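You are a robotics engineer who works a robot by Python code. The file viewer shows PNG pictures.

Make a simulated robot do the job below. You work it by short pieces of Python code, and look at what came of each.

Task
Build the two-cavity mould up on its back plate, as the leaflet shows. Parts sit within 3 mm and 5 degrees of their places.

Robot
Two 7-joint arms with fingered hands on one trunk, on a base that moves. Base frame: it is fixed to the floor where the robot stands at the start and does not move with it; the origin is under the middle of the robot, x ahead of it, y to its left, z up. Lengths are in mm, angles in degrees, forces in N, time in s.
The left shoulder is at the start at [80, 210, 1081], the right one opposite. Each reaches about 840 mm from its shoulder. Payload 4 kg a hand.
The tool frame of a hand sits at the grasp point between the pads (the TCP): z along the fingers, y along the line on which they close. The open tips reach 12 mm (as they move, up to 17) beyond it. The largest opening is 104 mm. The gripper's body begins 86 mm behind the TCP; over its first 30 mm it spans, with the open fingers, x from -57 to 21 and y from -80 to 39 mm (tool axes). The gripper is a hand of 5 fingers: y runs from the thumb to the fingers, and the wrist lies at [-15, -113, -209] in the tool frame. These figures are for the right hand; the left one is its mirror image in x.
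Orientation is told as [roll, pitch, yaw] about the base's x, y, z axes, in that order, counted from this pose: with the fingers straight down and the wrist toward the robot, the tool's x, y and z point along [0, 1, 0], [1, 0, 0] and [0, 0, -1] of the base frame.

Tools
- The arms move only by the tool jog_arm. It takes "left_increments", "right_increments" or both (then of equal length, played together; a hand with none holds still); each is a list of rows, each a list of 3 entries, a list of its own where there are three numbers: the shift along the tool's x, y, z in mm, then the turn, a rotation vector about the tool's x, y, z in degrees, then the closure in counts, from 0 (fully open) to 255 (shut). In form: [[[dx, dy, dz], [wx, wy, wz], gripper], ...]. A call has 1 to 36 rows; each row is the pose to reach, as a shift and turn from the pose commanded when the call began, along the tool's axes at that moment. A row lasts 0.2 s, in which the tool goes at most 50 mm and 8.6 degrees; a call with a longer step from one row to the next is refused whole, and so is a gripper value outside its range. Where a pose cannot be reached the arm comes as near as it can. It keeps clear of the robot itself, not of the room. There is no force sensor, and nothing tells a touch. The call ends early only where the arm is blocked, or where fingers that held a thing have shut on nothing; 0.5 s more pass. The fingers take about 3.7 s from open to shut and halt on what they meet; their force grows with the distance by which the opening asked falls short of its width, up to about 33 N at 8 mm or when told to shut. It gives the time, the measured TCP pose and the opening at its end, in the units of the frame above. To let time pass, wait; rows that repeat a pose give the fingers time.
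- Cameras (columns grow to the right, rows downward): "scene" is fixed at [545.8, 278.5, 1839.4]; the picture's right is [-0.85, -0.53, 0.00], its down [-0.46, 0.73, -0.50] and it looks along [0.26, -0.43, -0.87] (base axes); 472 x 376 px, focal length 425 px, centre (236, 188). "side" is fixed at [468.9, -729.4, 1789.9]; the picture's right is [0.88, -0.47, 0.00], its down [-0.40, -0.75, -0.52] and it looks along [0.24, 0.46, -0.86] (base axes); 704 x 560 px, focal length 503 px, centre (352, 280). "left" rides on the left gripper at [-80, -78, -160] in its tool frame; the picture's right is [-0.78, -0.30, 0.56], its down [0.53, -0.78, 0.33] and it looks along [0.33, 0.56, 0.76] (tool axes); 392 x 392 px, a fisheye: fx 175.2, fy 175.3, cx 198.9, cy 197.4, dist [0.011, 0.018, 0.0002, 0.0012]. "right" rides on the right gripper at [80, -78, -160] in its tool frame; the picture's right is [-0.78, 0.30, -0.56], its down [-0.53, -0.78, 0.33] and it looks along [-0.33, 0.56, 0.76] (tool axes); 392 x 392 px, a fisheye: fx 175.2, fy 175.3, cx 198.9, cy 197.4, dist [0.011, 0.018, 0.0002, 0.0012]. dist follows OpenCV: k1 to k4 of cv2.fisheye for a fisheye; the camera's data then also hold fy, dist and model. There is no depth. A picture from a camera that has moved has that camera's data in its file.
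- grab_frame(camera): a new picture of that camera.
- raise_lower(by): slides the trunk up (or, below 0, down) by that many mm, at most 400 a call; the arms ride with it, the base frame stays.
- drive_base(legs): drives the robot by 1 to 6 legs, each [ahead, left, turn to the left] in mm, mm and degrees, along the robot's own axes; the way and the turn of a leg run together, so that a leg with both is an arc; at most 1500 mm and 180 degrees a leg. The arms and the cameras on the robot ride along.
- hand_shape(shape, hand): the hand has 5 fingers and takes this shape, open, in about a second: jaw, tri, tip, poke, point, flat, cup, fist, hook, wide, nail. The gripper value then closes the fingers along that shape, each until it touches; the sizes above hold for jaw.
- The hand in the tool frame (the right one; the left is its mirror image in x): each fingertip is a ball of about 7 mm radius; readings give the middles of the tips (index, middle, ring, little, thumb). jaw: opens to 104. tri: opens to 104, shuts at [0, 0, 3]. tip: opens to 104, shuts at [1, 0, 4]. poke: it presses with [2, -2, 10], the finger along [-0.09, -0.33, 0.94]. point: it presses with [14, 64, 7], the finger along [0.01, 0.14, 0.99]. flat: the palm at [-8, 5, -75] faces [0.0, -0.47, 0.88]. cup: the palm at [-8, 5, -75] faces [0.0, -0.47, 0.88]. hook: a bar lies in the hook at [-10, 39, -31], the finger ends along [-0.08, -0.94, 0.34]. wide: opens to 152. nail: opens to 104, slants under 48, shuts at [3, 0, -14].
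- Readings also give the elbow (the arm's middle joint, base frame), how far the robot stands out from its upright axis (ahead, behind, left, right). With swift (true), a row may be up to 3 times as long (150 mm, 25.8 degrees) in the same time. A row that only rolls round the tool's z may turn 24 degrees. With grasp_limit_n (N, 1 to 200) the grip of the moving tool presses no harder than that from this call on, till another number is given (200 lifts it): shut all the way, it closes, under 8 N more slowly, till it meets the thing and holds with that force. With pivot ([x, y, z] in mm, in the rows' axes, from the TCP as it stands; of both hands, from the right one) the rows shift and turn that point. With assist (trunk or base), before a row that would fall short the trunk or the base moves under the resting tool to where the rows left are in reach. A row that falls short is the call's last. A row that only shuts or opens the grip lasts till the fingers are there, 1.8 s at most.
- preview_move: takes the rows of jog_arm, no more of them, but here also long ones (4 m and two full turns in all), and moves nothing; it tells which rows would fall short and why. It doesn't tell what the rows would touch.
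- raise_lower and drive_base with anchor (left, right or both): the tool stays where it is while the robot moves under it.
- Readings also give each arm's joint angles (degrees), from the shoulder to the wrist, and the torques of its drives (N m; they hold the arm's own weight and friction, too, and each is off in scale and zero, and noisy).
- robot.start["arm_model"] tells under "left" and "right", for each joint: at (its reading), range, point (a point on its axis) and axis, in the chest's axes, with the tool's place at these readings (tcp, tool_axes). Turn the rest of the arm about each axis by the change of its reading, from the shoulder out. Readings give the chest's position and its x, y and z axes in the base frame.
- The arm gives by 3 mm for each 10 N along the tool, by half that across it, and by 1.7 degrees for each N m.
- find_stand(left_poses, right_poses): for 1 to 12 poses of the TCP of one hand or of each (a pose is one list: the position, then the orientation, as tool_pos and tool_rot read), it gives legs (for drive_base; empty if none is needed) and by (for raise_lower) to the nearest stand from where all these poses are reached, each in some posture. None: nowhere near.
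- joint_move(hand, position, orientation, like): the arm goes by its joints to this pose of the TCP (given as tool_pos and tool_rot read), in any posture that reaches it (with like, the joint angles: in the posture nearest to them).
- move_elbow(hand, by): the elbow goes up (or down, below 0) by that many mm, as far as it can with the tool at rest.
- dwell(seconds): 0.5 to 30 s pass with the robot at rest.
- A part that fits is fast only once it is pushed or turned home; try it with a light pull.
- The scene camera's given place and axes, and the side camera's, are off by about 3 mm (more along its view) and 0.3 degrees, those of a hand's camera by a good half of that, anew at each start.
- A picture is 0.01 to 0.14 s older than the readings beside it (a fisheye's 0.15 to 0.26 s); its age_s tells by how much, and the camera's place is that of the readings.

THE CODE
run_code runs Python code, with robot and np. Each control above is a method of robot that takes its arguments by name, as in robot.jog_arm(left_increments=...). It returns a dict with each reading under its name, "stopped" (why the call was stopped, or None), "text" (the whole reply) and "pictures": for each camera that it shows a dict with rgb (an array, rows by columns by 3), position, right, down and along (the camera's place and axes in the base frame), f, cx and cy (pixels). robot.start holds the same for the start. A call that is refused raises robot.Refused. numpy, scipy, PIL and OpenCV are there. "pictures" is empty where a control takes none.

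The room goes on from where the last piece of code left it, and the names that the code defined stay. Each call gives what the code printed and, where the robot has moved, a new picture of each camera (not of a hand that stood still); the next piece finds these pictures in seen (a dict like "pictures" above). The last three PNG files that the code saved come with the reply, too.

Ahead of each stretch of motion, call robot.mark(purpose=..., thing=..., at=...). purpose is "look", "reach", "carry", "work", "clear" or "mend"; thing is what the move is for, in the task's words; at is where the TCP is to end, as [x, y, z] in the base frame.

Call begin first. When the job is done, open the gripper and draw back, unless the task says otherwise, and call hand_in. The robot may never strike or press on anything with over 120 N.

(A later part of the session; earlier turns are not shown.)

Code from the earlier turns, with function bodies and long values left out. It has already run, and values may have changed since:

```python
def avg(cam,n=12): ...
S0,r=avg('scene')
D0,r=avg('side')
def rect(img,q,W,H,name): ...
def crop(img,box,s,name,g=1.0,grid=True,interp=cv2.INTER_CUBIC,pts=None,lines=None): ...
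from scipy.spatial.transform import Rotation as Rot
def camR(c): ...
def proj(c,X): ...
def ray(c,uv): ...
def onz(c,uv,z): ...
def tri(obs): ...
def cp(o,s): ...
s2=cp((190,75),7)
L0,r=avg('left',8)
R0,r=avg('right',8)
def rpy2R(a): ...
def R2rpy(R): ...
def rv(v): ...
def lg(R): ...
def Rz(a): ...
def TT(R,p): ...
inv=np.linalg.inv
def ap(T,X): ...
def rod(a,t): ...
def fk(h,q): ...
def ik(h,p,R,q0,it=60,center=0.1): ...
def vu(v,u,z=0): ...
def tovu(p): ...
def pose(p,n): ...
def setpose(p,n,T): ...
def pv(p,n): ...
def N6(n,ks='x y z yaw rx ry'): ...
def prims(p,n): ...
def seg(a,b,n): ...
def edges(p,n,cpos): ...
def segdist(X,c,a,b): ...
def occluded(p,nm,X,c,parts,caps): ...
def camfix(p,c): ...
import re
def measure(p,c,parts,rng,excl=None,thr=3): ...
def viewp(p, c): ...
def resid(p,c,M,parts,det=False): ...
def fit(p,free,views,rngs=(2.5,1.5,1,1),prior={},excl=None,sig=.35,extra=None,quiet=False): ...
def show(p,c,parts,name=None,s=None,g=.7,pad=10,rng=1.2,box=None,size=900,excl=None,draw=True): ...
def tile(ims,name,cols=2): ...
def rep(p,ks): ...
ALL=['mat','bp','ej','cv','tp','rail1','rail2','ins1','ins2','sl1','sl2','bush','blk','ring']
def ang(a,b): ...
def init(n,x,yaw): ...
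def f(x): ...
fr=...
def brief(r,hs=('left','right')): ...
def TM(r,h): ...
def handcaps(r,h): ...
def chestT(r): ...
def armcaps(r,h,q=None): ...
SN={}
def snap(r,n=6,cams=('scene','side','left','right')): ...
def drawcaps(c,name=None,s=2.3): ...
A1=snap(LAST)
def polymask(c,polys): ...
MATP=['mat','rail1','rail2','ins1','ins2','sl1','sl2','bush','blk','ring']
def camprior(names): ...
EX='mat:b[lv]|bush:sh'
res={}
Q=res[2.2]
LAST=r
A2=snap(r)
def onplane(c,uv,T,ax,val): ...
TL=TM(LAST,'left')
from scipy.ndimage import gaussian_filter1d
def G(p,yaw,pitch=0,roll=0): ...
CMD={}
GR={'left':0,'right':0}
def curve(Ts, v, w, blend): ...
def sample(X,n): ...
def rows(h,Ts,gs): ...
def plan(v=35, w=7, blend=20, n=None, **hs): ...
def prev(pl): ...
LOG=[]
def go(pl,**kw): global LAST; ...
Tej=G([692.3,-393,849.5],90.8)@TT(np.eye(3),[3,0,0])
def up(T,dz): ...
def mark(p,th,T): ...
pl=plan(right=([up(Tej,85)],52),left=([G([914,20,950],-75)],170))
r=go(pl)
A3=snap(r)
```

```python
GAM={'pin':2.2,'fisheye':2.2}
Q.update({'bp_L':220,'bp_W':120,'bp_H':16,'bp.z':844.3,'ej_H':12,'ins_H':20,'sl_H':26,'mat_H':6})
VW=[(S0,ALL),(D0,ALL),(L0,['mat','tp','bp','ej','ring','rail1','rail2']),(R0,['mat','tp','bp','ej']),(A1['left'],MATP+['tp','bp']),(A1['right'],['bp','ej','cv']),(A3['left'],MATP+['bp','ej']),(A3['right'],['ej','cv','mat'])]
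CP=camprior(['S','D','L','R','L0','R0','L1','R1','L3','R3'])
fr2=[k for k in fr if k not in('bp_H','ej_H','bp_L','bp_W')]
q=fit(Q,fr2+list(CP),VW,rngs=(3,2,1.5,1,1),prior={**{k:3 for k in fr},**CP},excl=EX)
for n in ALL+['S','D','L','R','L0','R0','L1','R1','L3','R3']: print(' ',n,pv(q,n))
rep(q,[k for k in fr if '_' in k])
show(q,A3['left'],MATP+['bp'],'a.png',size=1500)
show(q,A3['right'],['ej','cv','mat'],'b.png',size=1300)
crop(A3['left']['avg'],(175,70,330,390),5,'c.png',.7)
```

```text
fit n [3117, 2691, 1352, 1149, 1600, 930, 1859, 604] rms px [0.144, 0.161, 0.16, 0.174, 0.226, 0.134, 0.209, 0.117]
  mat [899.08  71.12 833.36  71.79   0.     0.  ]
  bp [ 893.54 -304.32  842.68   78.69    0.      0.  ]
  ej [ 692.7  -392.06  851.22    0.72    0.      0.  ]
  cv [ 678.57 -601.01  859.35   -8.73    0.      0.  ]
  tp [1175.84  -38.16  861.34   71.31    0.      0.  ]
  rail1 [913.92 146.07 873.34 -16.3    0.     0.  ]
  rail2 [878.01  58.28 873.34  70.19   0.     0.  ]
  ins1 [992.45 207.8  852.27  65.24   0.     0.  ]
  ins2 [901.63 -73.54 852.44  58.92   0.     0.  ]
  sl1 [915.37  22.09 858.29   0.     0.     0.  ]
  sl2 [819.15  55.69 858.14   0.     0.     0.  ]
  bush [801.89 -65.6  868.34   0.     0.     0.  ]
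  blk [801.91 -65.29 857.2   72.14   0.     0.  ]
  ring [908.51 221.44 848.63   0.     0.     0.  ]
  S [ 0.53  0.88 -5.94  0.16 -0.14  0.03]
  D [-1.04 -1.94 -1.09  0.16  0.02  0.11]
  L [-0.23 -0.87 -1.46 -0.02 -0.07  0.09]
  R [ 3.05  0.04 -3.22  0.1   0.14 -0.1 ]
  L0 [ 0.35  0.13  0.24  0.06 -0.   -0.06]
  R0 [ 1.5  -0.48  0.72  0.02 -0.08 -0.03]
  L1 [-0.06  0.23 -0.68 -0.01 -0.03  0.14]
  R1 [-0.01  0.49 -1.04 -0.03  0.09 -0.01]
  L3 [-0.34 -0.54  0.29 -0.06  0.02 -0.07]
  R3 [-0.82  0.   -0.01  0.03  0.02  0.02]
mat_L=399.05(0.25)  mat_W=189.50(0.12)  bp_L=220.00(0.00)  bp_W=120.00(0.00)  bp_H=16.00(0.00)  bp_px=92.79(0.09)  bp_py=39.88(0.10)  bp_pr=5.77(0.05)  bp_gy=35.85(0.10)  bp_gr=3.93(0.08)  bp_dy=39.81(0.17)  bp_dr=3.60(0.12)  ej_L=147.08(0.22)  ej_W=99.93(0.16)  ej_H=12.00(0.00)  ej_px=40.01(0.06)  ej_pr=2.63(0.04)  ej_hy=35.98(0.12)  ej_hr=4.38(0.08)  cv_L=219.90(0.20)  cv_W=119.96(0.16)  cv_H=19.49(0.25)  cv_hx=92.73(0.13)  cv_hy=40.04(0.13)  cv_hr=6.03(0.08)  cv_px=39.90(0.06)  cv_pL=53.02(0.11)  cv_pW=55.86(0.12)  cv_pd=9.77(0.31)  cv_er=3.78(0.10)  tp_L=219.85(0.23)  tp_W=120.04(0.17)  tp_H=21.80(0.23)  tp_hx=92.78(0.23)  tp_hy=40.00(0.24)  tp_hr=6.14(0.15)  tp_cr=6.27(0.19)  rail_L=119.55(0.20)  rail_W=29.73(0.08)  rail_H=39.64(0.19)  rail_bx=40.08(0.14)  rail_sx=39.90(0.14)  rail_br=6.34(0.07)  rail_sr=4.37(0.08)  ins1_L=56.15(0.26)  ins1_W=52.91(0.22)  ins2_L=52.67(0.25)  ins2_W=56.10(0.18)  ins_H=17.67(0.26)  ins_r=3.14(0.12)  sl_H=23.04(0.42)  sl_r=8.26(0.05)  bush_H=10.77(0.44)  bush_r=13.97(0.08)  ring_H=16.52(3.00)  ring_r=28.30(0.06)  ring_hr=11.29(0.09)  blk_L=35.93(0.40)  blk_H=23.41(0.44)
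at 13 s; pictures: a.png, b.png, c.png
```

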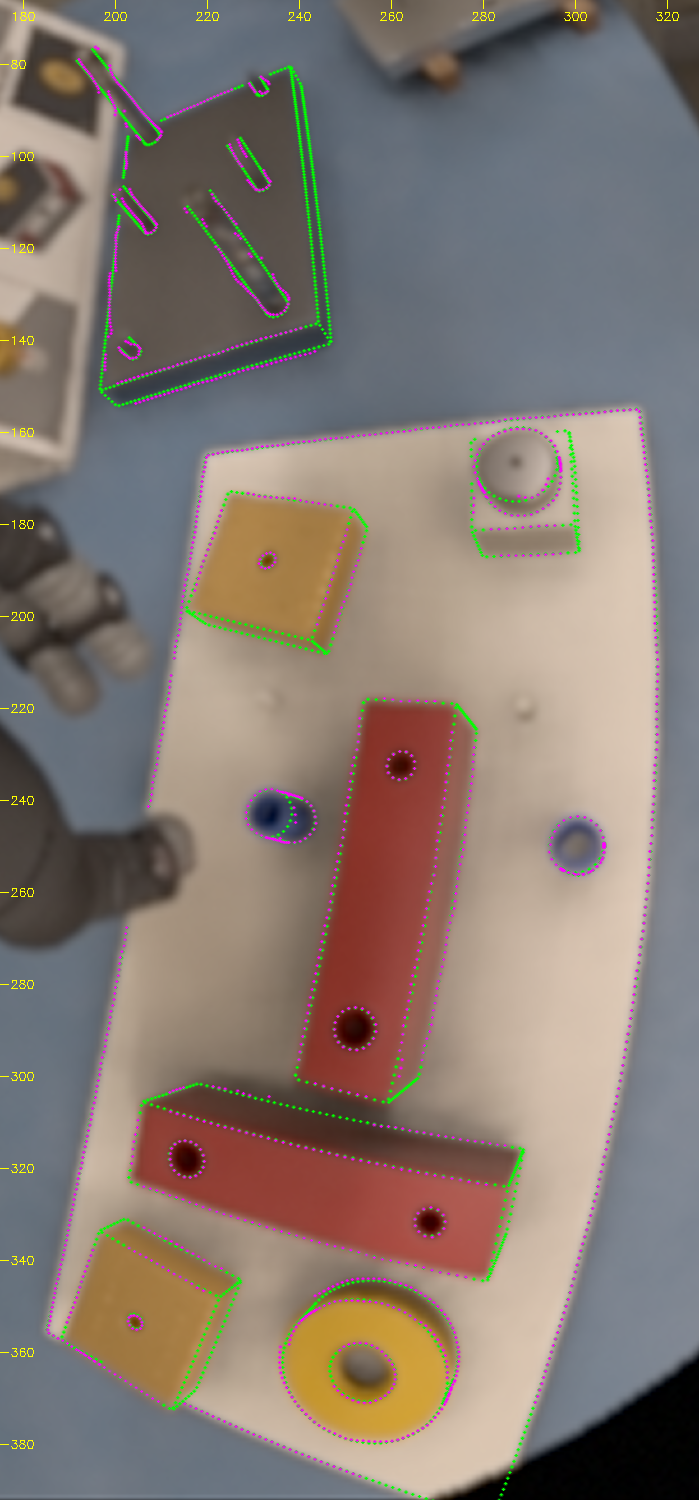

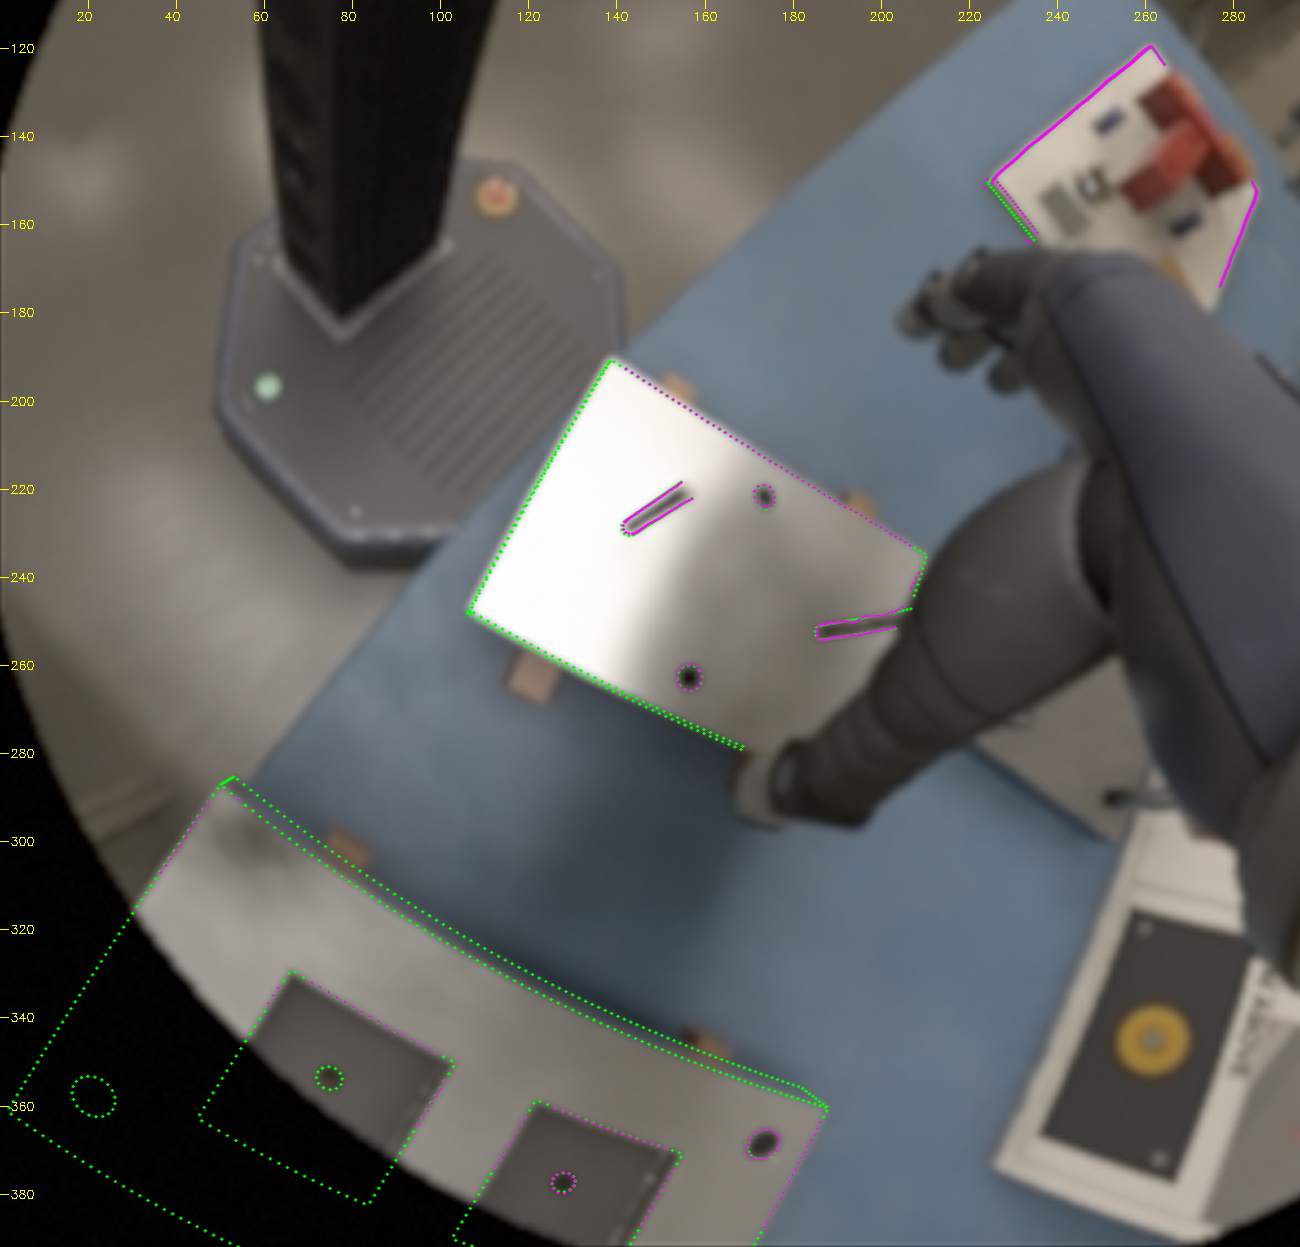

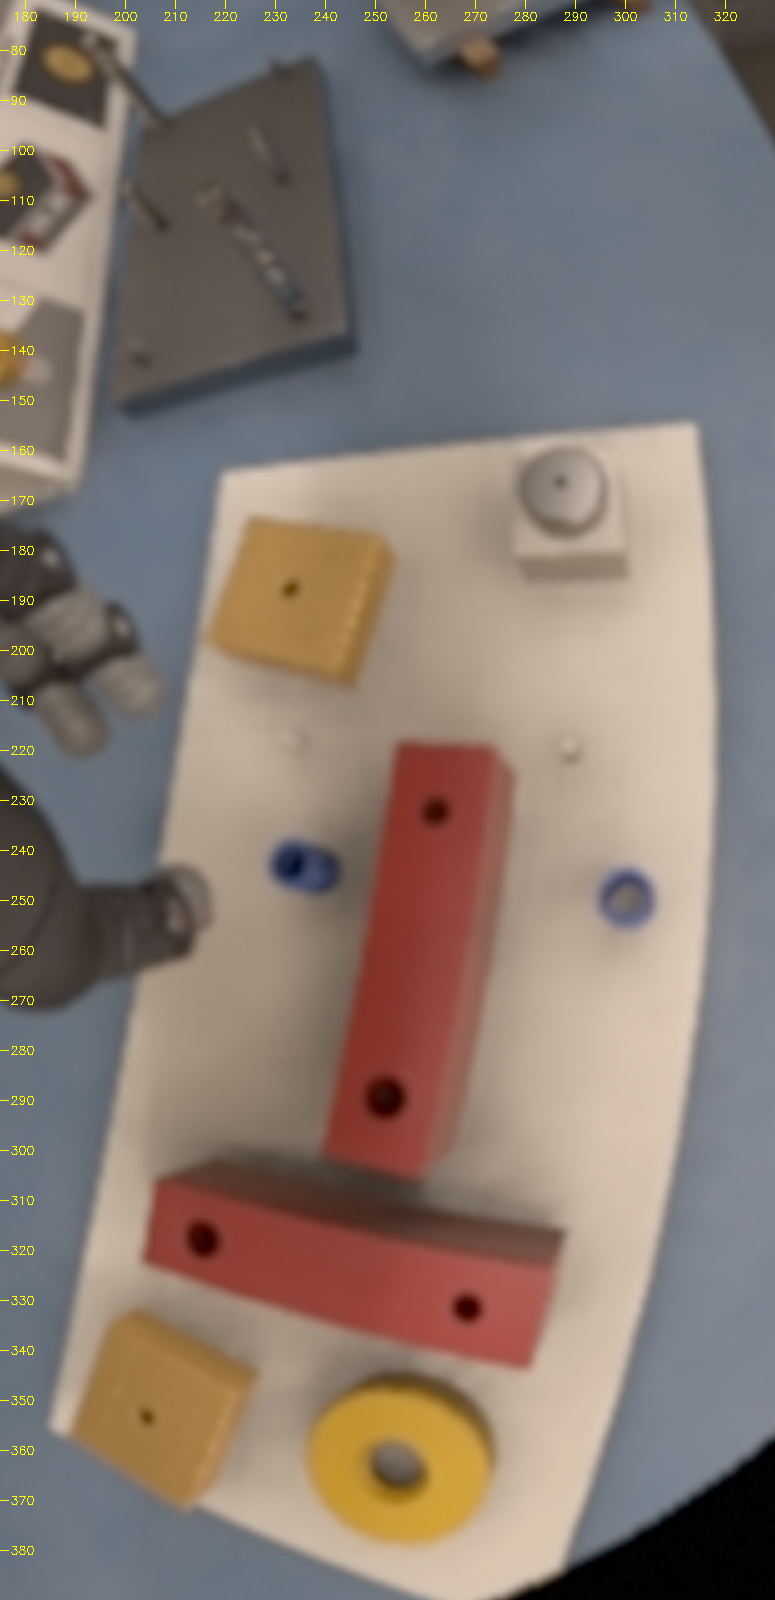

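```python
Q=q
CAMT={}
for h,c0 in(('left',L0),('right',R0)):
    Ts=[inv(TM(rr,h))@TT(camR(c),c['position']) for rr,c in[(robot.start,c0)]+[(a['r'],a[h]) for a in SN.values()]]
    CAMT[h]=TT(Rot.from_matrix([T[:3,:3] for T in Ts]).mean().as_matrix(),[80 if h=='right' else -80,-78,-160]); print(np.mean([T[:3,3] for T in Ts],0))
def toolvis(p,A,h):
    # tool pose as seen through the hand camera
    cc=camfix(p,A[h]); n=A[h]['corr'][0]
    Tc=CAMT[h]@TT(rv([p[n+'.rx'],p[n+'.ry'],p[n+'.yaw']]),[p[n+'.'+k] for k in 'xyz'])
    return TT(camR(cc),cc['position'])@inv(Tc)
def tipshow(A,h,cam,T=None,s=7,rad=7.5):
    cc=camfix(Q,A[cam]); T=toolvis(Q,A,h) if T is None else T; X=ap(T,A['r'][h+'_fingertips']); Ls=[]
    for x in X:
        d=x-cc['position'];d/=np.linalg.norm(d);e1=np.cross(d,[0,0,1]);e1/=np.linalg.norm(e1);e2=np.cross(d,e1);a=np.linspace(0,6.283,30)[:,None]
        Ls.append(proj(cc,x+rad*(np.cos(a)*e1+np.sin(a)*e2)))
    U=np.vstack(Ls);m=(U.max(0)+U.min(0))/2;w=(U.max(0)-U.min(0)).max()/2+8
    return crop(A[cam]['avg'],np.r_[m-w,m+w],600/2/w,None,.55,lines=Ls)
tile([tipshow(A3,'right','right'),tipshow(A3,'right','scene'),tipshow(A3,'right','left'),tipshow(A3,'left','left'),tipshow(A3,'left','side'),tipshow(A3,'left','right')],'a.png',3)
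for h in CMD: print(h,toolvis(Q,A3,h)[:3,3],TM(A3['r'],h)[:3,3],CMD[h][:3,3])
```

```text
[ -79.45  -77.32 -159.76]
[  80.47  -78.91 -159.42]
left [913.12  18.72 950.79] [912.3  19.8 950.5] [914.  20. 950.]
right [ 689.28 -390.57  935.4 ] [ 689.8 -390.   937.3] [ 689.3  -393.04  934.5 ]
at 13 s; pictures: a.png
```

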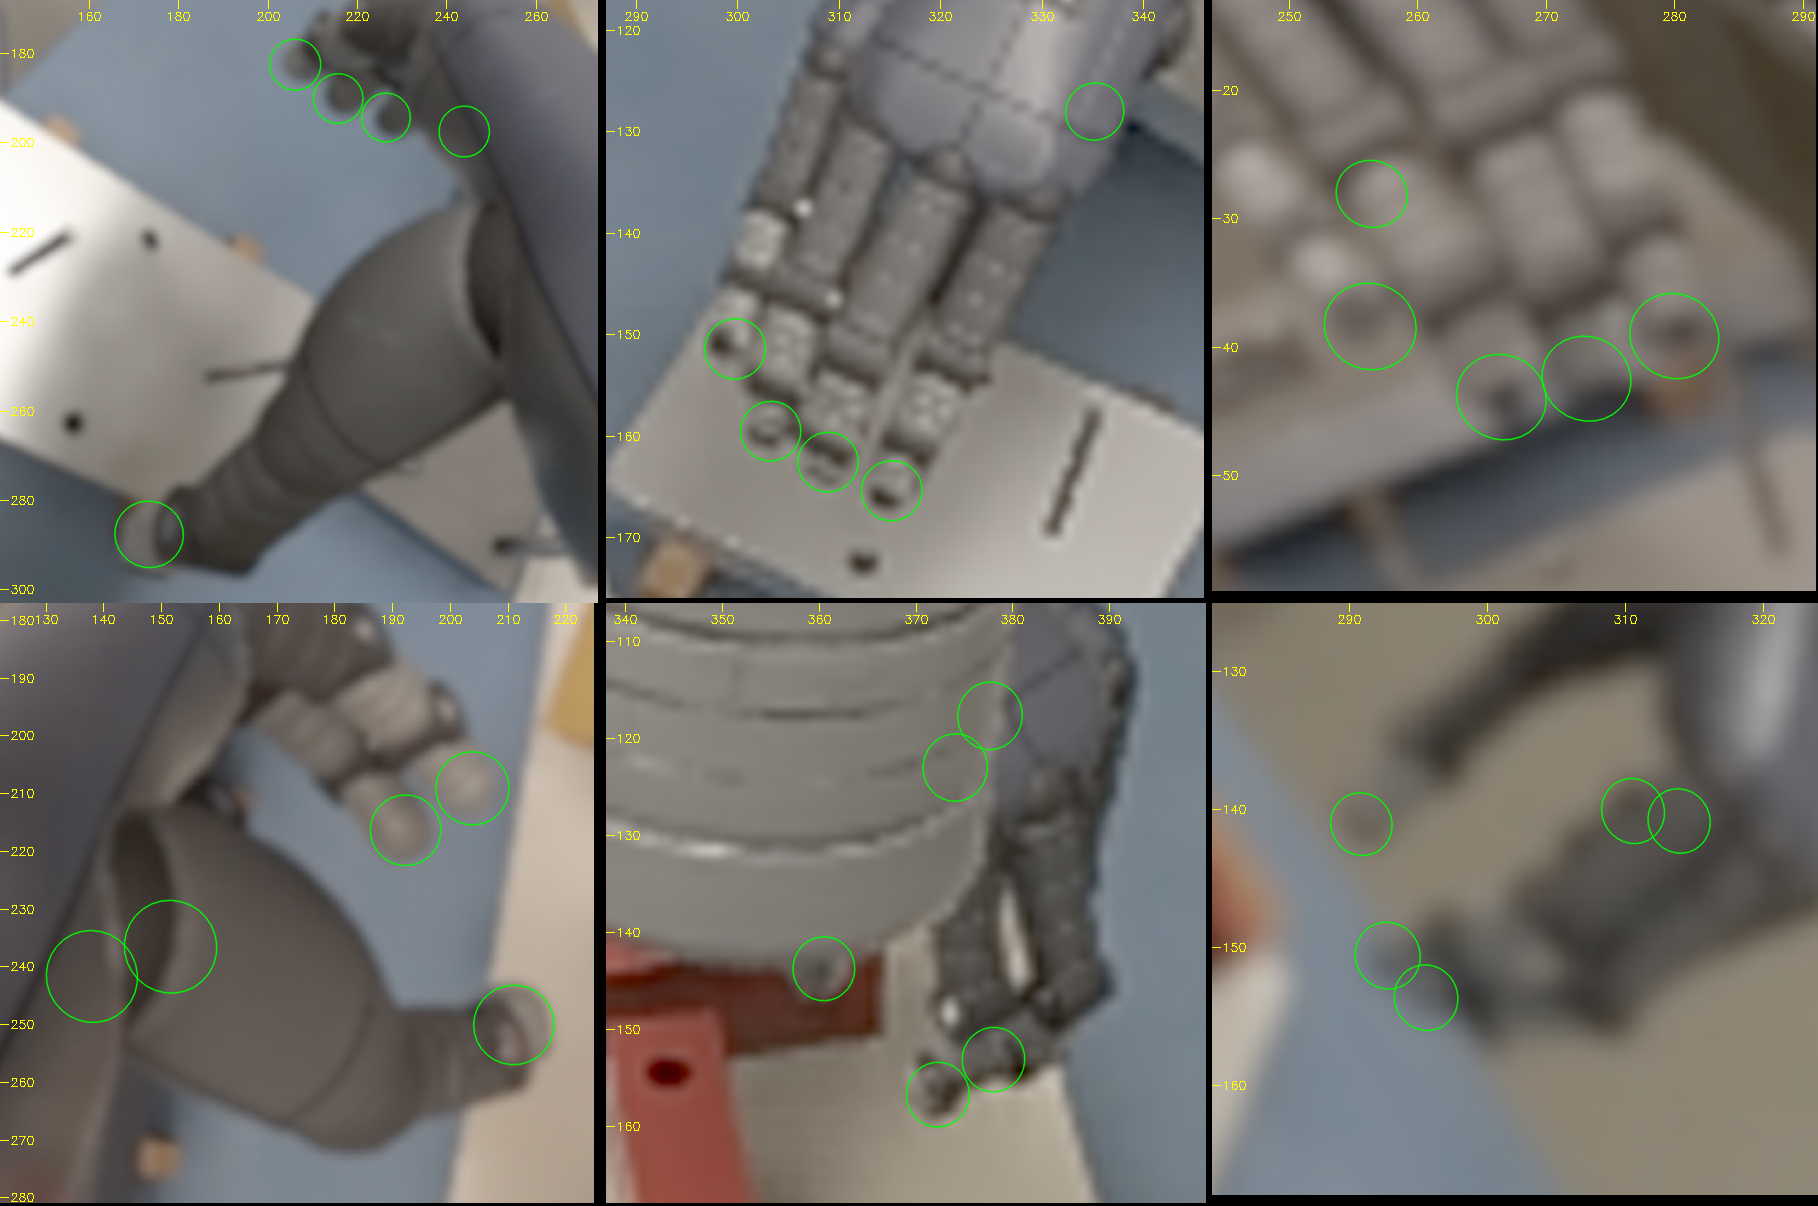

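```python
def sync(A,h): CMD[h][:3,3]=toolvis(Q,A,h)[:3,3]
sync(A3,'right');sync(A3,'left')
def hold(h,g,n=1): return {h:([CMD[h].copy()]*n,[g]*n)}
def then(pl,h,g,n=1):
    for k in pl:
        pl[k]=(pl[k][0]+[pl[k][0][-1]]*n,pl[k][1]+[g if k==h else pl[k][1][-1]]*n)
    return pl
Tej=G([Q['ej.x'],Q['ej.y'],848.6],Q['ej.yaw']+90)@TT(np.eye(3),[3,0.3,0])
mark('reach','ejector plate',Tej)
r=go(plan(v=22,right=([Tej],58))); A4=snap(r)
tile([tipshow(A4,'right',c,TM(r,'right')) for c in('right','scene','left')],'a.png',3)
```

```text
t 14.5 stopped None base [436.5, -133.7, -11.1] chest [439.3, -134.8, 1240.5]
right [688.5, -391.5, 846.7] [0.0, 0.0, 90.7] w 117.9 wide 
  tips [[6.6, 65.0, -0.8], [-10.1, 64.9, 0.0], [-28.2, 65.8, -4.1], [-43.1, 64.0, -24.0], [0.2, -66.6, -1.9]] 
  q [93.4, 40.9, -101.7, 106.3, 77.1, -91.1, -83.6] tau [-1.0, 4.24, 2.71, 4.51, 0.83, 0.14, -0.2] elbow [404.4, -543.4, 1018.1]
   right meas-cmd [-1.2  0.3 -1.9] [ 0.    0.   -0.02]
!! ["right joints allow a turn about the tool's z of: [90.0, -190.0]"]
at 14 s; pictures: scene, right, side, a.png
```

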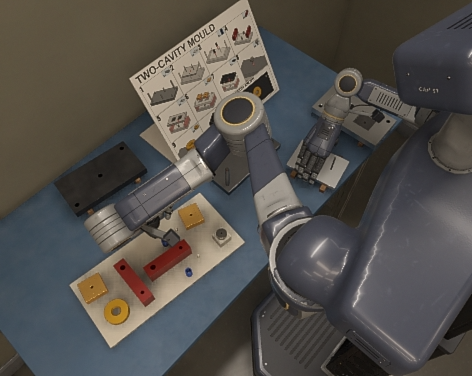

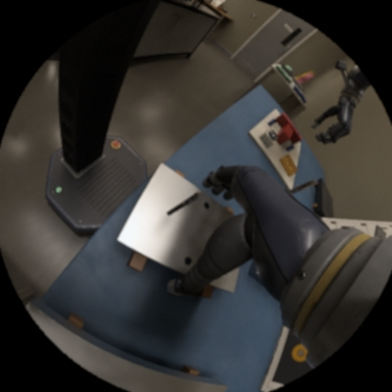

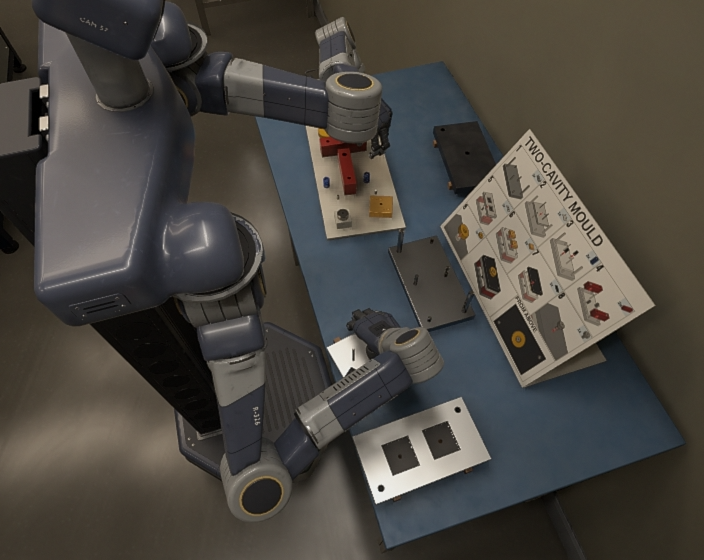

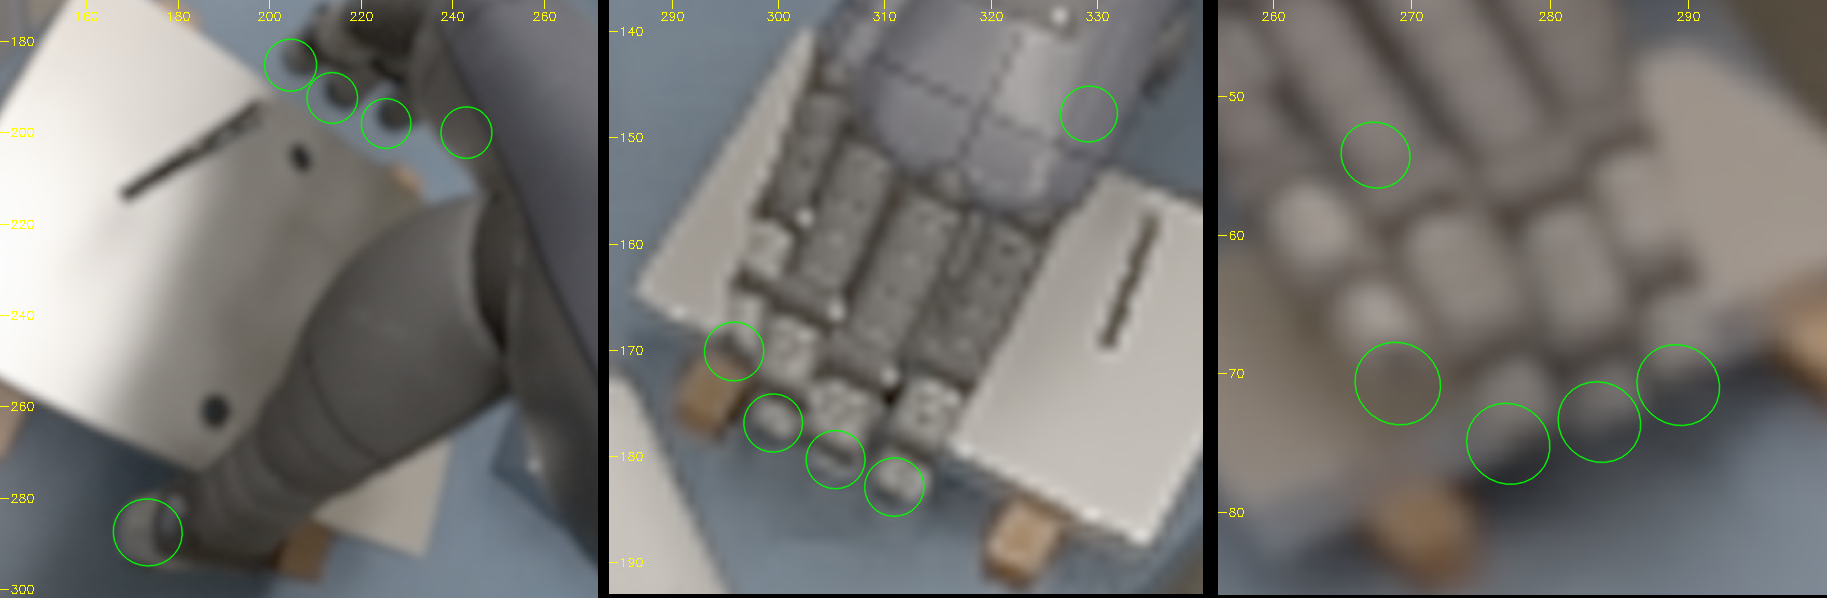

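```python
def locate(A,vw,parts=(),rngs=(3,2,1.5,1,1),pr=None,excl=None,quiet=False,ks=None,p=None):
    cn=[A[c]['corr'][1] for c in vw if c in('left','right')]; cp_=camprior(cn)
    f=[k for n in parts for k in (N6(n,ks) if ks else N6(n,'x y z rx ry') if n[:2] in('sl','bu','ri') else N6(n))]
    q=fit(p or Q,f+list(cp_),[(A[c],pa) for c,pa in vw.items()],rngs=rngs,prior={**{k:3 for k in f},**cp_,**(pr or {})},excl=EX+('|'+excl if excl else ''),quiet=quiet)
    if not quiet:
        for n in list(parts)+cn: print(' ',n,pv(q,n),'sd',np.array([q['_sd'].get(k,0) for k in N6(n)]))
        for h in vw:
            if h in CMD: T=toolvis(q,A,h); print('  tool',h,T[:3,3],R2rpy(T[:3,:3]),'vis-cmd',T[:3,3]-CMD[h][:3,3],lg(T[:3,:3]@CMD[h][:3,:3].T))
    return q
Q=locate(A4,{'right':['ej','mat']})
dz=toolvis(Q,A4,'right')[2,3]-CMD['right'][2,3]
if abs(dz)<1.6:
    r=go(hold('right',108,2)); A5=snap(r)
```

```text
fit n [512] rms px [0.118]
  R4 [-0.2   0.96 -0.29 -0.05 -0.09 -0.16] sd [0.16 0.16 0.36 0.04 0.04 0.04]
  tool right [ 686.92 -391.91  848.03] [-0.02 -0.01 90.67] vis-cmd [-2.78 -0.11 -0.57] [ 0.01 -0.02 -0.05]
t 16.0 stopped None base [436.5, -133.7, -11.1] chest [439.4, -134.6, 1240.5]
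right [686.8, -392.0, 848.8] [0.1, 0.1, 90.7] w 90.6 wide 
  tips [[5.6, 52.2, 4.2], [-11.0, 53.4, 3.5], [-27.9, 53.1, 0.3], [-41.8, 48.7, -14.2], [0.1, -57.5, 1.8]] 
  q [93.2, 41.1, -101.6, 106.6, 76.8, -91.2, -83.2] tau [-0.72, 4.15, 2.63, 3.79, 0.86, 0.08, -0.26] elbow [405.5, -544.8, 1017.6]
   right meas-cmd [-2.9 -0.2  0.2] [-0.1   0.1  -0.02]
!! ["right joints allow a turn about the tool's z of: [90.0, -190.0]"]
at 16 s; pictures: scene, right, side
```

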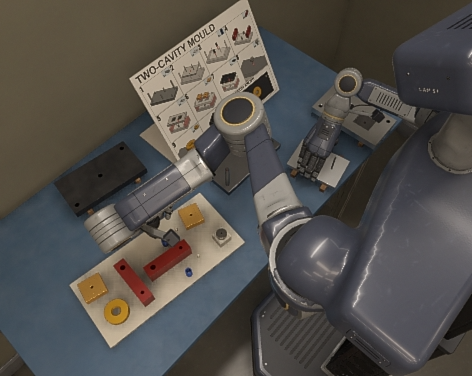

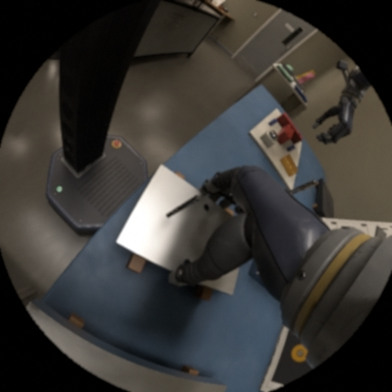

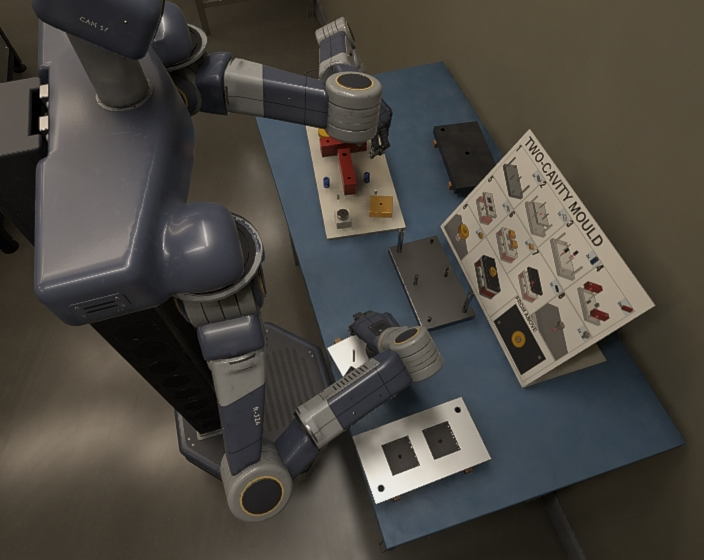

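```python
Qstart=dict(Q)
Q=locate(A5,{'right':['ej','mat'],'scene':['ej']},['ej'])
E5=inv(toolvis(Q,A5,'right'))@pose(Q,'ej'); print(E5)
sync(A5,'right')
mark('carry','ejector plate',G([893.5,-304,852],0))
pl=plan(v=10,right=([up(CMD['right'],22)],122)); pl['right']=([CMD['right'].copy()]+pl['right'][0],[122]+pl['right'][1])
r=go(pl); A6=snap(r)
setpose(Q,'ej',TM(r,'right')@E5)
Q=locate(A6,{'right':['ej','mat','cv'],'scene':['ej'],'left':['ej','mat','bp','rail2']},['ej'])
E6=inv(toolvis(Q,A6,'right'))@pose(Q,'ej'); print(E6)
tile([show(Q,A6[c],['ej'],size=600) for c in('right','scene','left')],'a.png',3)
```

```text
fit n [488, 141] rms px [0.107, 0.138]
  ej [ 692.41 -393.69  851.66    0.64   -0.27    0.47] sd [0.16 0.24 0.28 0.17 0.22 0.17]
  R5 [-0.18 -0.65 -1.26  0.05 -0.03 -0.05] sd [0.3  0.38 0.45 0.05 0.06 0.04]
  tool right [ 686.57 -390.87  848.37] [ 0.06  0.32 90.7 ] vis-cmd [-3.12  0.93 -0.23] [-0.32  0.05 -0.02]
[[-1.   -0.   -0.01 -5.8 ]
 [-0.    1.   -0.   -2.91]
 [ 0.01 -0.   -1.   -3.28]
 [ 0.    0.    0.    1.  ]]
t 17.4 stopped stopped in row 5 (right hand): the held thing left the tool; the commanded pose is now the measured one base [436.5, -133.7, -11.1] chest [439.4, -134.9, 1240.5]
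right [689.8, -393.1, 866.7] [0.1, -0.1, 90.6] w 65.8 wide 
  tips [[5.9, 41.1, 4.0], [-10.5, 41.1, 3.6], [-27.9, 42.0, -0.1], [-42.3, 40.5, -11.8], [-0.3, -40.1, 2.9]] 
  q [91.6, 42.1, -98.4, 108.3, 79.0, -93.2, -81.1] tau [-0.89, 4.59, 2.97, 3.77, 0.95, 0.1, -0.31] elbow [412.3, -550.3, 1020.3]
   right meas-cmd [ 3.23 -2.23 -3.67] [ 0.1   0.1  -0.12]
!! ["right joints allow a turn about the tool's z of: [160.0, -190.0]", 'stopped in row 5 (right hand): the held thing left the tool; the commanded pose is now the measured one']
fit n [579, 126, 1064] rms px [0.118, 0.287, 0.224]
  ej [ 691.74 -408.93  854.96    3.38    1.33   -1.56] sd [0.15 0.23 0.27 0.29 0.24 0.18]
  R6 [ 1.22  0.98 -0.11  0.1   0.03 -0.1 ] sd [0.29 0.26 0.1  0.05 0.04 0.04]
  L6 [-1.27 -0.66  1.27  0.11 -0.   -0.07] sd [0.23 0.16 0.09 0.02 0.02 0.04]
  tool right [ 688.46 -392.9   866.02] [ 0.01  0.01 90.63] vis-cmd [ 1.88 -2.03 -4.35] [-0.01  0.   -0.09]
  tool left [911.8   19.53 950.85] [  0.25  -0.25 -75.04] vis-cmd [-1.32  0.81  0.06] [-0.18 -0.3  -0.04]
[[ -1.     0.05   0.03  -3.11]
 [  0.05   1.    -0.02 -16.06]
 [ -0.03  -0.02  -1.    11.06]
 [  0.     0.     0.     1.  ]]
at 17 s; pictures: scene, right, side, a.png
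```

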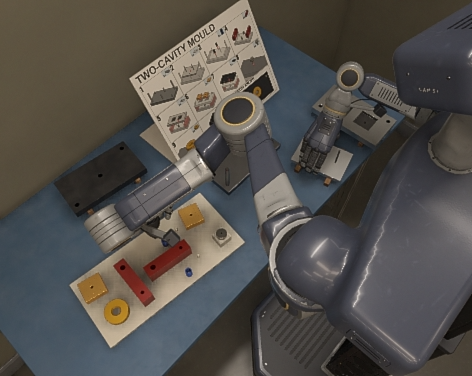

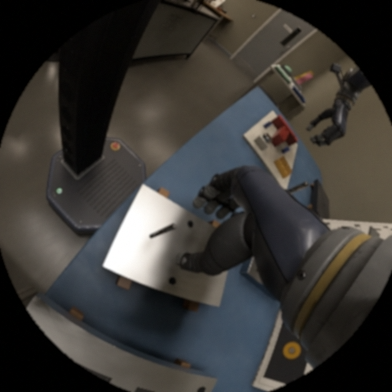

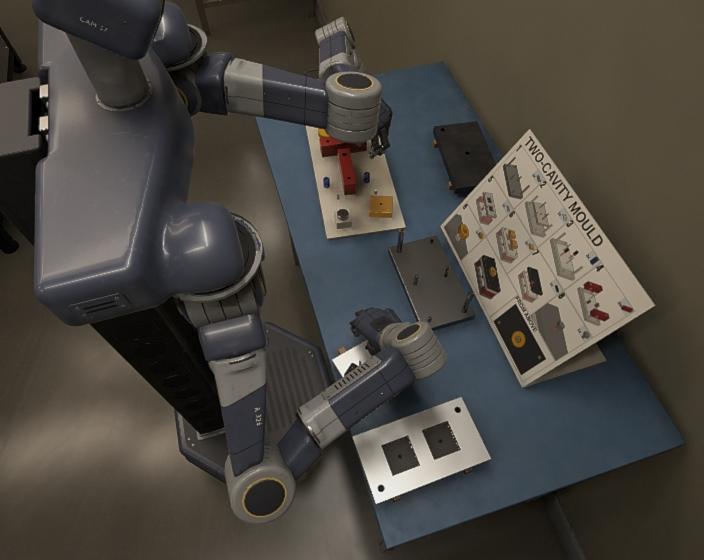

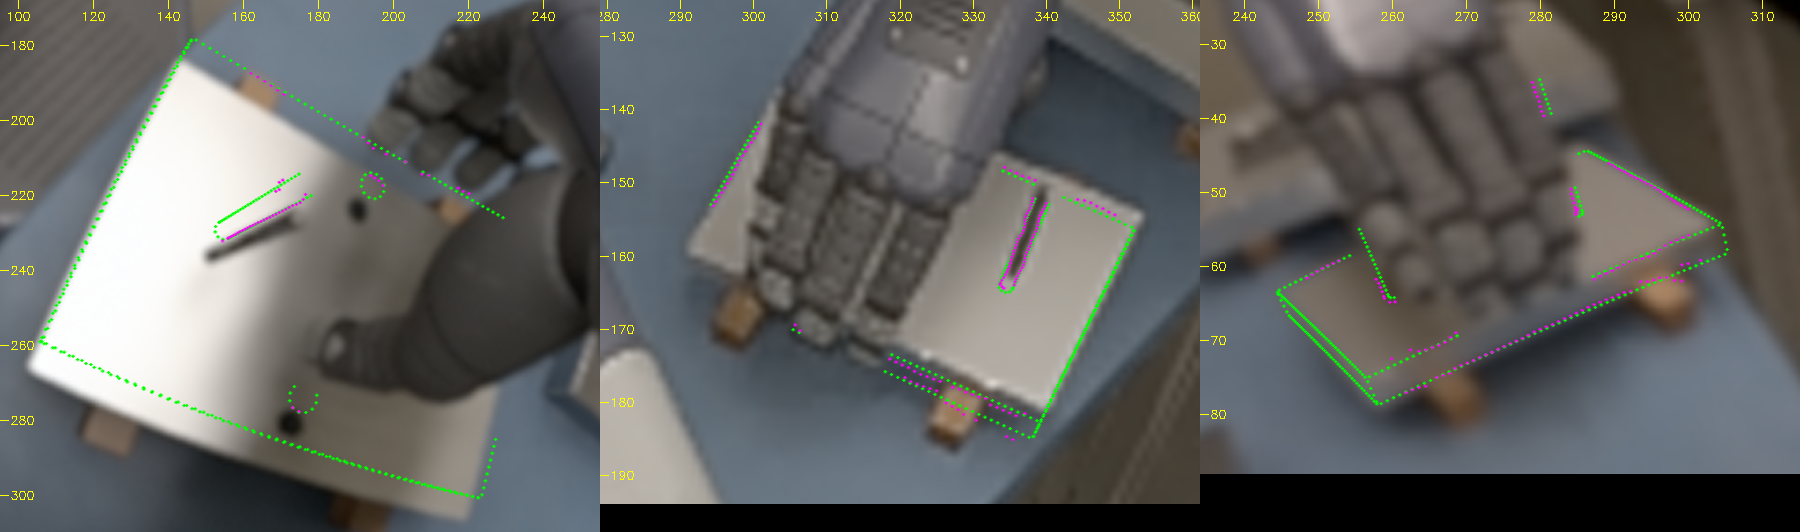

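```python
setpose(Q,'ej',TT(Rz(2),[692,-412,851.2]))
Q=locate(A6,{'right':['ej','mat','cv'],'scene':['ej'],'left':['ej','mat','bp','rail2']},['ej'],rngs=(6,4,3,2,1,1),ks='x y yaw')
tile([show(Q,A6[c],['ej'],size=600) for c in('right','scene','left')],'a.png',3)
tile([crop(A['right']['avg'],(140,160,260,310),6,None,.6) for A in(A4,A5)],'b.png')
sc=camfix(Q,S0)
print('battens before',onz(sc,s2(726,688),839),onz(sc,s2(932,787),839))
print('battens now',onz(sc,np.array([297.4,163.7]),839),onz(sc,np.array([326.6,181]),839))
```

```text
fit n [666, 144, 1055] rms px [0.11, 0.133, 0.212]
  ej [ 692.08 -417.3   851.2     3.13    0.      0.  ] sd [0.12 0.13 0.   0.13 0.   0.  ]
  R6 [ 0.92  1.16 -0.02  0.07  0.04 -0.06] sd [0.21 0.18 0.08 0.04 0.03 0.03]
  L6 [-1.33 -0.74  1.31  0.09 -0.02 -0.07] sd [0.21 0.14 0.09 0.02 0.02 0.04]
  tool right [ 688.46 -393.01  865.81] [-0.04 -0.01 90.64] vis-cmd [ 1.89 -2.14 -4.56] [ 0.01 -0.04 -0.08]
  tool left [911.84  19.51 950.86] [  0.24  -0.24 -75.02] vis-cmd [-1.28  0.79  0.07] [-0.17 -0.29 -0.02]
battens before [ 736.96 -334.49  839.  ] [ 647.31 -336.48  839.  ]
battens now [ 743.05 -368.16  839.  ] [ 648.2  -359.97  839.  ]
at 17 s; pictures: a.png, b.png
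```

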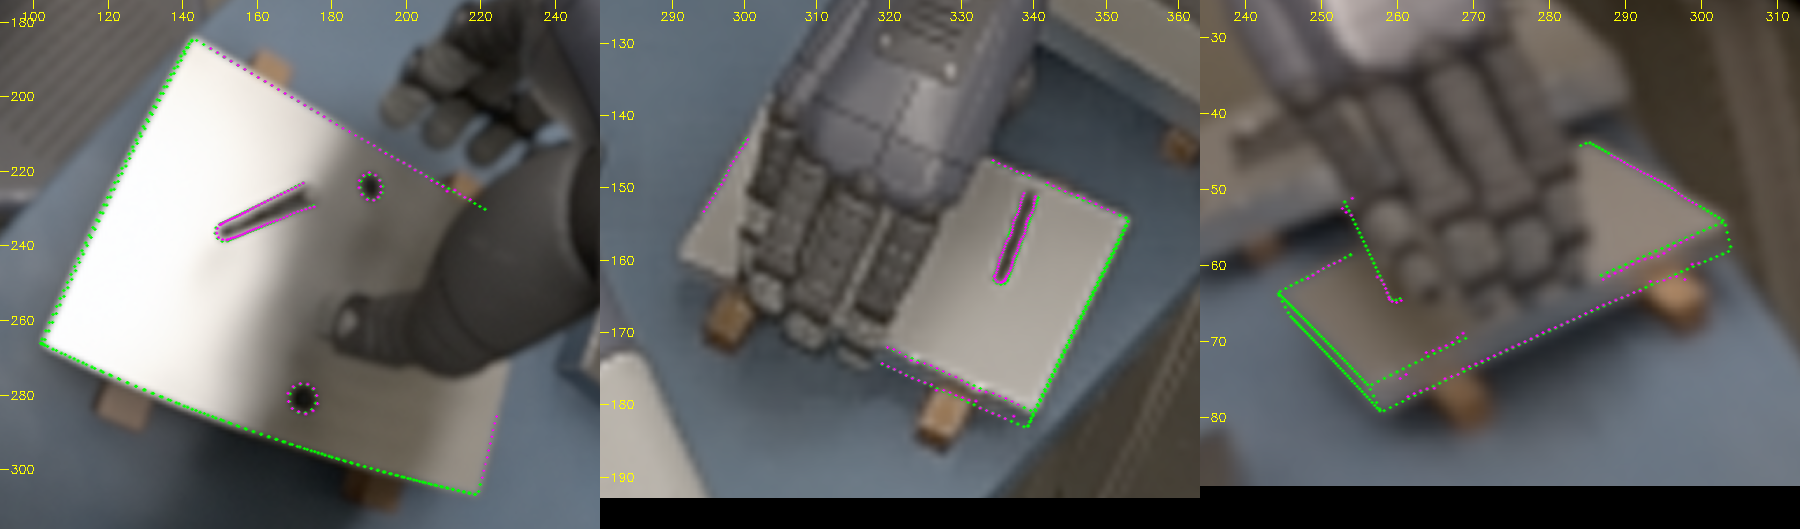

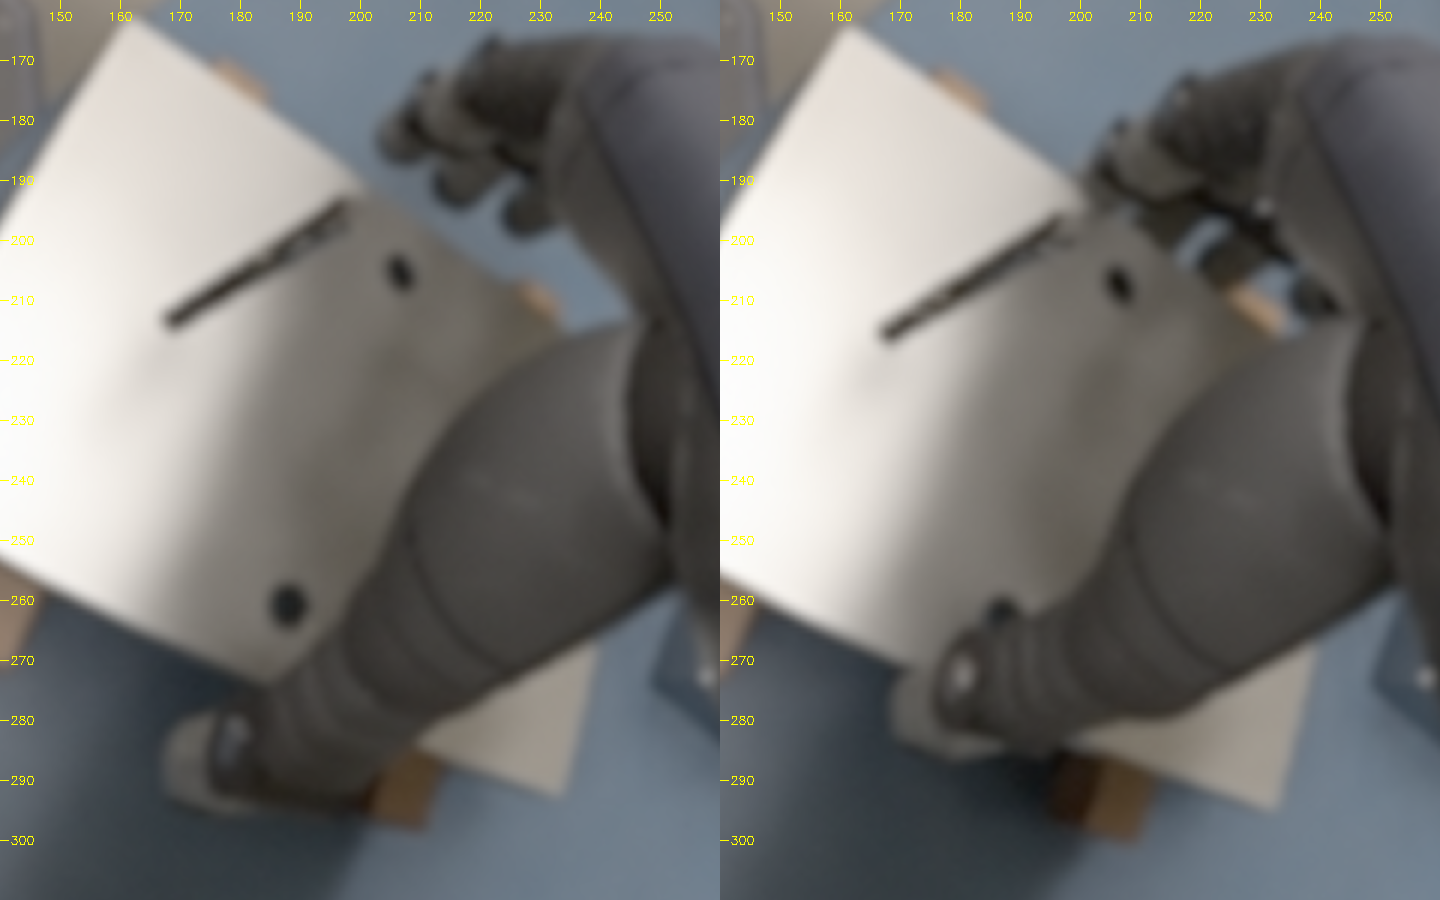

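```python
print('battens now',onz(sc,np.array([297.2,167.8]),839))
VW=[(S0,ALL),(D0,ALL),(L0,['mat','tp','bp','ej','ring','rail1','rail2']),(R0,['mat','tp','bp','ej']),(A1['left'],MATP+['tp','bp']),(A1['right'],['bp','ej','cv']),(A2['left'],MATP+['tp','bp']),(A2['right'],['bp','ej','cv']),(A3['left'],MATP+['bp','ej']),(A3['right'],['ej','cv','mat']),(A4['right'],['ej','mat']),(A4['left'],MATP+['bp','ej'])]
CP=camprior(['S','D','L','R','L0','R0','L1','R1','L2','R2','L3','R3','R4','L4'])
q=fit(Qstart,fr2+list(CP),VW,rngs=(2,1.5,1,1),prior={**{k:(3 if '_' in k else 300) for k in fr},**CP},excl=EX)
for n in ALL+['S','D','L','R','L0','R0','L1','R1','L2','R2','L3','R3','L4','R4']: print(' ',n,pv(q,n))
rep(q,[k for k in fr if '_' in k]+['ej.z','ej.x','ej.y'])
Qstart=dict(q); Q=dict(q)
for A in(A3,A4):
    for h in CMD: print(h,toolvis(Q,A,h)[:3,3],TM(A['r'],h)[:3,3])
tile([tipshow(A4,'right','right'),tipshow(A4,'right','scene'),tipshow(A4,'right','left'),tipshow(A3,'left','left'),tipshow(A3,'left','side'),tipshow(A3,'right','scene')],'a.png',3)
```

```text
battens now [ 737.14 -355.68  839.  ]
fit n [3116, 2685, 1348, 1147, 1601, 927, 1620, 913, 1863, 594, 505, 1713] rms px [0.149, 0.167, 0.161, 0.176, 0.214, 0.127, 0.22, 0.131, 0.208, 0.122, 0.108, 0.225]
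  mat [899.6   73.34 829.17  71.79   0.     0.  ]
  bp [ 894.06 -303.04  838.23   78.66    0.      0.  ]
  ej [ 692.72 -391.1   846.93    0.74    0.      0.  ]
  cv [ 678.6  -600.49  854.91   -8.71    0.      0.  ]
  tp [1177.21  -36.17  857.17   71.31    0.      0.  ]
  rail1 [914.48 148.41 869.36 -16.32   0.     0.  ]
  rail2 [878.45  60.32 869.53  70.2    0.     0.  ]
  ins1 [993.28 210.35 848.11  65.23   0.     0.  ]
  ins2 [902.12 -71.8  848.26  58.88   0.     0.  ]
  sl1 [915.92  24.06 854.13   0.     0.     0.  ]
  sl2 [819.42  57.73 854.04   0.     0.     0.  ]
  bush [802.08 -63.9  864.1    0.     0.     0.  ]
  blk [802.13 -63.47 852.83  72.35   0.     0.  ]
  ring [908.98 224.12 844.39   0.     0.     0.  ]
  S [ 0.29  2.31 -5.91  0.16 -0.22 -0.01]
  D [-1.75 -0.34  0.57  0.15  0.05  0.12]
  L [ 0.26  1.21  0.75 -0.   -0.1   0.1 ]
  R [ 1.23  0.96 -0.71  0.12  0.18 -0.17]
  L0 [ 0.29  0.26  0.34  0.05 -0.   -0.11]
  R0 [ 1.1  -0.24  0.33  0.   -0.08 -0.04]
  L1 [ 0.04 -0.11 -0.14 -0.03  0.02  0.09]
  R1 [-0.14  0.3  -1.07 -0.01  0.06 -0.01]
  L2 [-0.88 -0.79 -0.49  0.03 -0.04  0.06]
  R2 [ 0.57 -0.38 -0.28  0.05  0.13  0.04]
  L3 [ 0.78  0.3  -0.   -0.08  0.01 -0.03]
  R3 [-0.89 -0.19  0.73  0.03  0.02  0.08]
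  L4 [-0.17  0.6   0.38  0.03 -0.01 -0.  ]
  R4 [-0.36  0.72  0.23 -0.04 -0.1  -0.11]
mat_L=400.22(0.24)  mat_W=189.97(0.11)  bp_L=220.00(0.00)  bp_W=120.00(0.00)  bp_H=16.00(0.00)  bp_px=92.98(0.09)  bp_py=40.04(0.09)  bp_pr=5.76(0.04)  bp_gy=35.98(0.08)  bp_gr=3.94(0.07)  bp_dy=39.90(0.15)  bp_dr=3.57(0.11)  ej_L=147.51(0.20)  ej_W=100.23(0.14)  ej_H=12.00(0.00)  ej_px=40.09(0.06)  ej_pr=2.58(0.03)  ej_hy=36.10(0.09)  ej_hr=4.42(0.06)  cv_L=220.49(0.19)  cv_W=120.16(0.15)  cv_H=19.57(0.25)  cv_hx=93.01(0.12)  cv_hy=40.14(0.12)  cv_hr=6.04(0.07)  cv_px=40.02(0.05)  cv_pL=53.22(0.11)  cv_pW=56.07(0.11)  cv_pd=9.85(0.30)  cv_er=3.77(0.10)  tp_L=220.53(0.23)  tp_W=120.42(0.16)  tp_H=21.89(0.23)  tp_hx=93.00(0.21)  tp_hy=40.08(0.22)  tp_hr=6.20(0.14)  tp_cr=6.30(0.17)  rail_L=119.82(0.17)  rail_W=29.74(0.07)  rail_H=40.03(0.17)  rail_bx=40.15(0.11)  rail_sx=40.00(0.11)  rail_br=6.39(0.05)  rail_sr=4.42(0.06)  ins1_L=56.30(0.21)  ins1_W=53.09(0.20)  ins2_L=52.70(0.20)  ins2_W=56.15(0.15)  ins_H=17.86(0.23)  ins_r=3.21(0.09)  sl_H=22.97(0.37)  sl_r=8.30(0.04)  bush_H=10.74(0.38)  bush_r=14.06(0.07)  ring_H=16.52(3.00)  ring_r=28.34(0.05)  ring_hr=11.24(0.08)  blk_L=35.73(0.35)  blk_H=23.52(0.37)  ej.z=846.93(1.34)  ej.x=692.72(0.43)  ej.y=-391.10(0.44)
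left [912.2   19.74 950.02] [912.3  19.8 950.5]
right [ 689.52 -389.96  934.98] [ 689.8 -390.   937.3]
left [910.89  20.94 950.19] [911.1  20.5 949.6]
right [ 686.98 -391.48  847.7 ] [ 688.5 -391.5  846.7]
at 17 s; pictures: a.png
```

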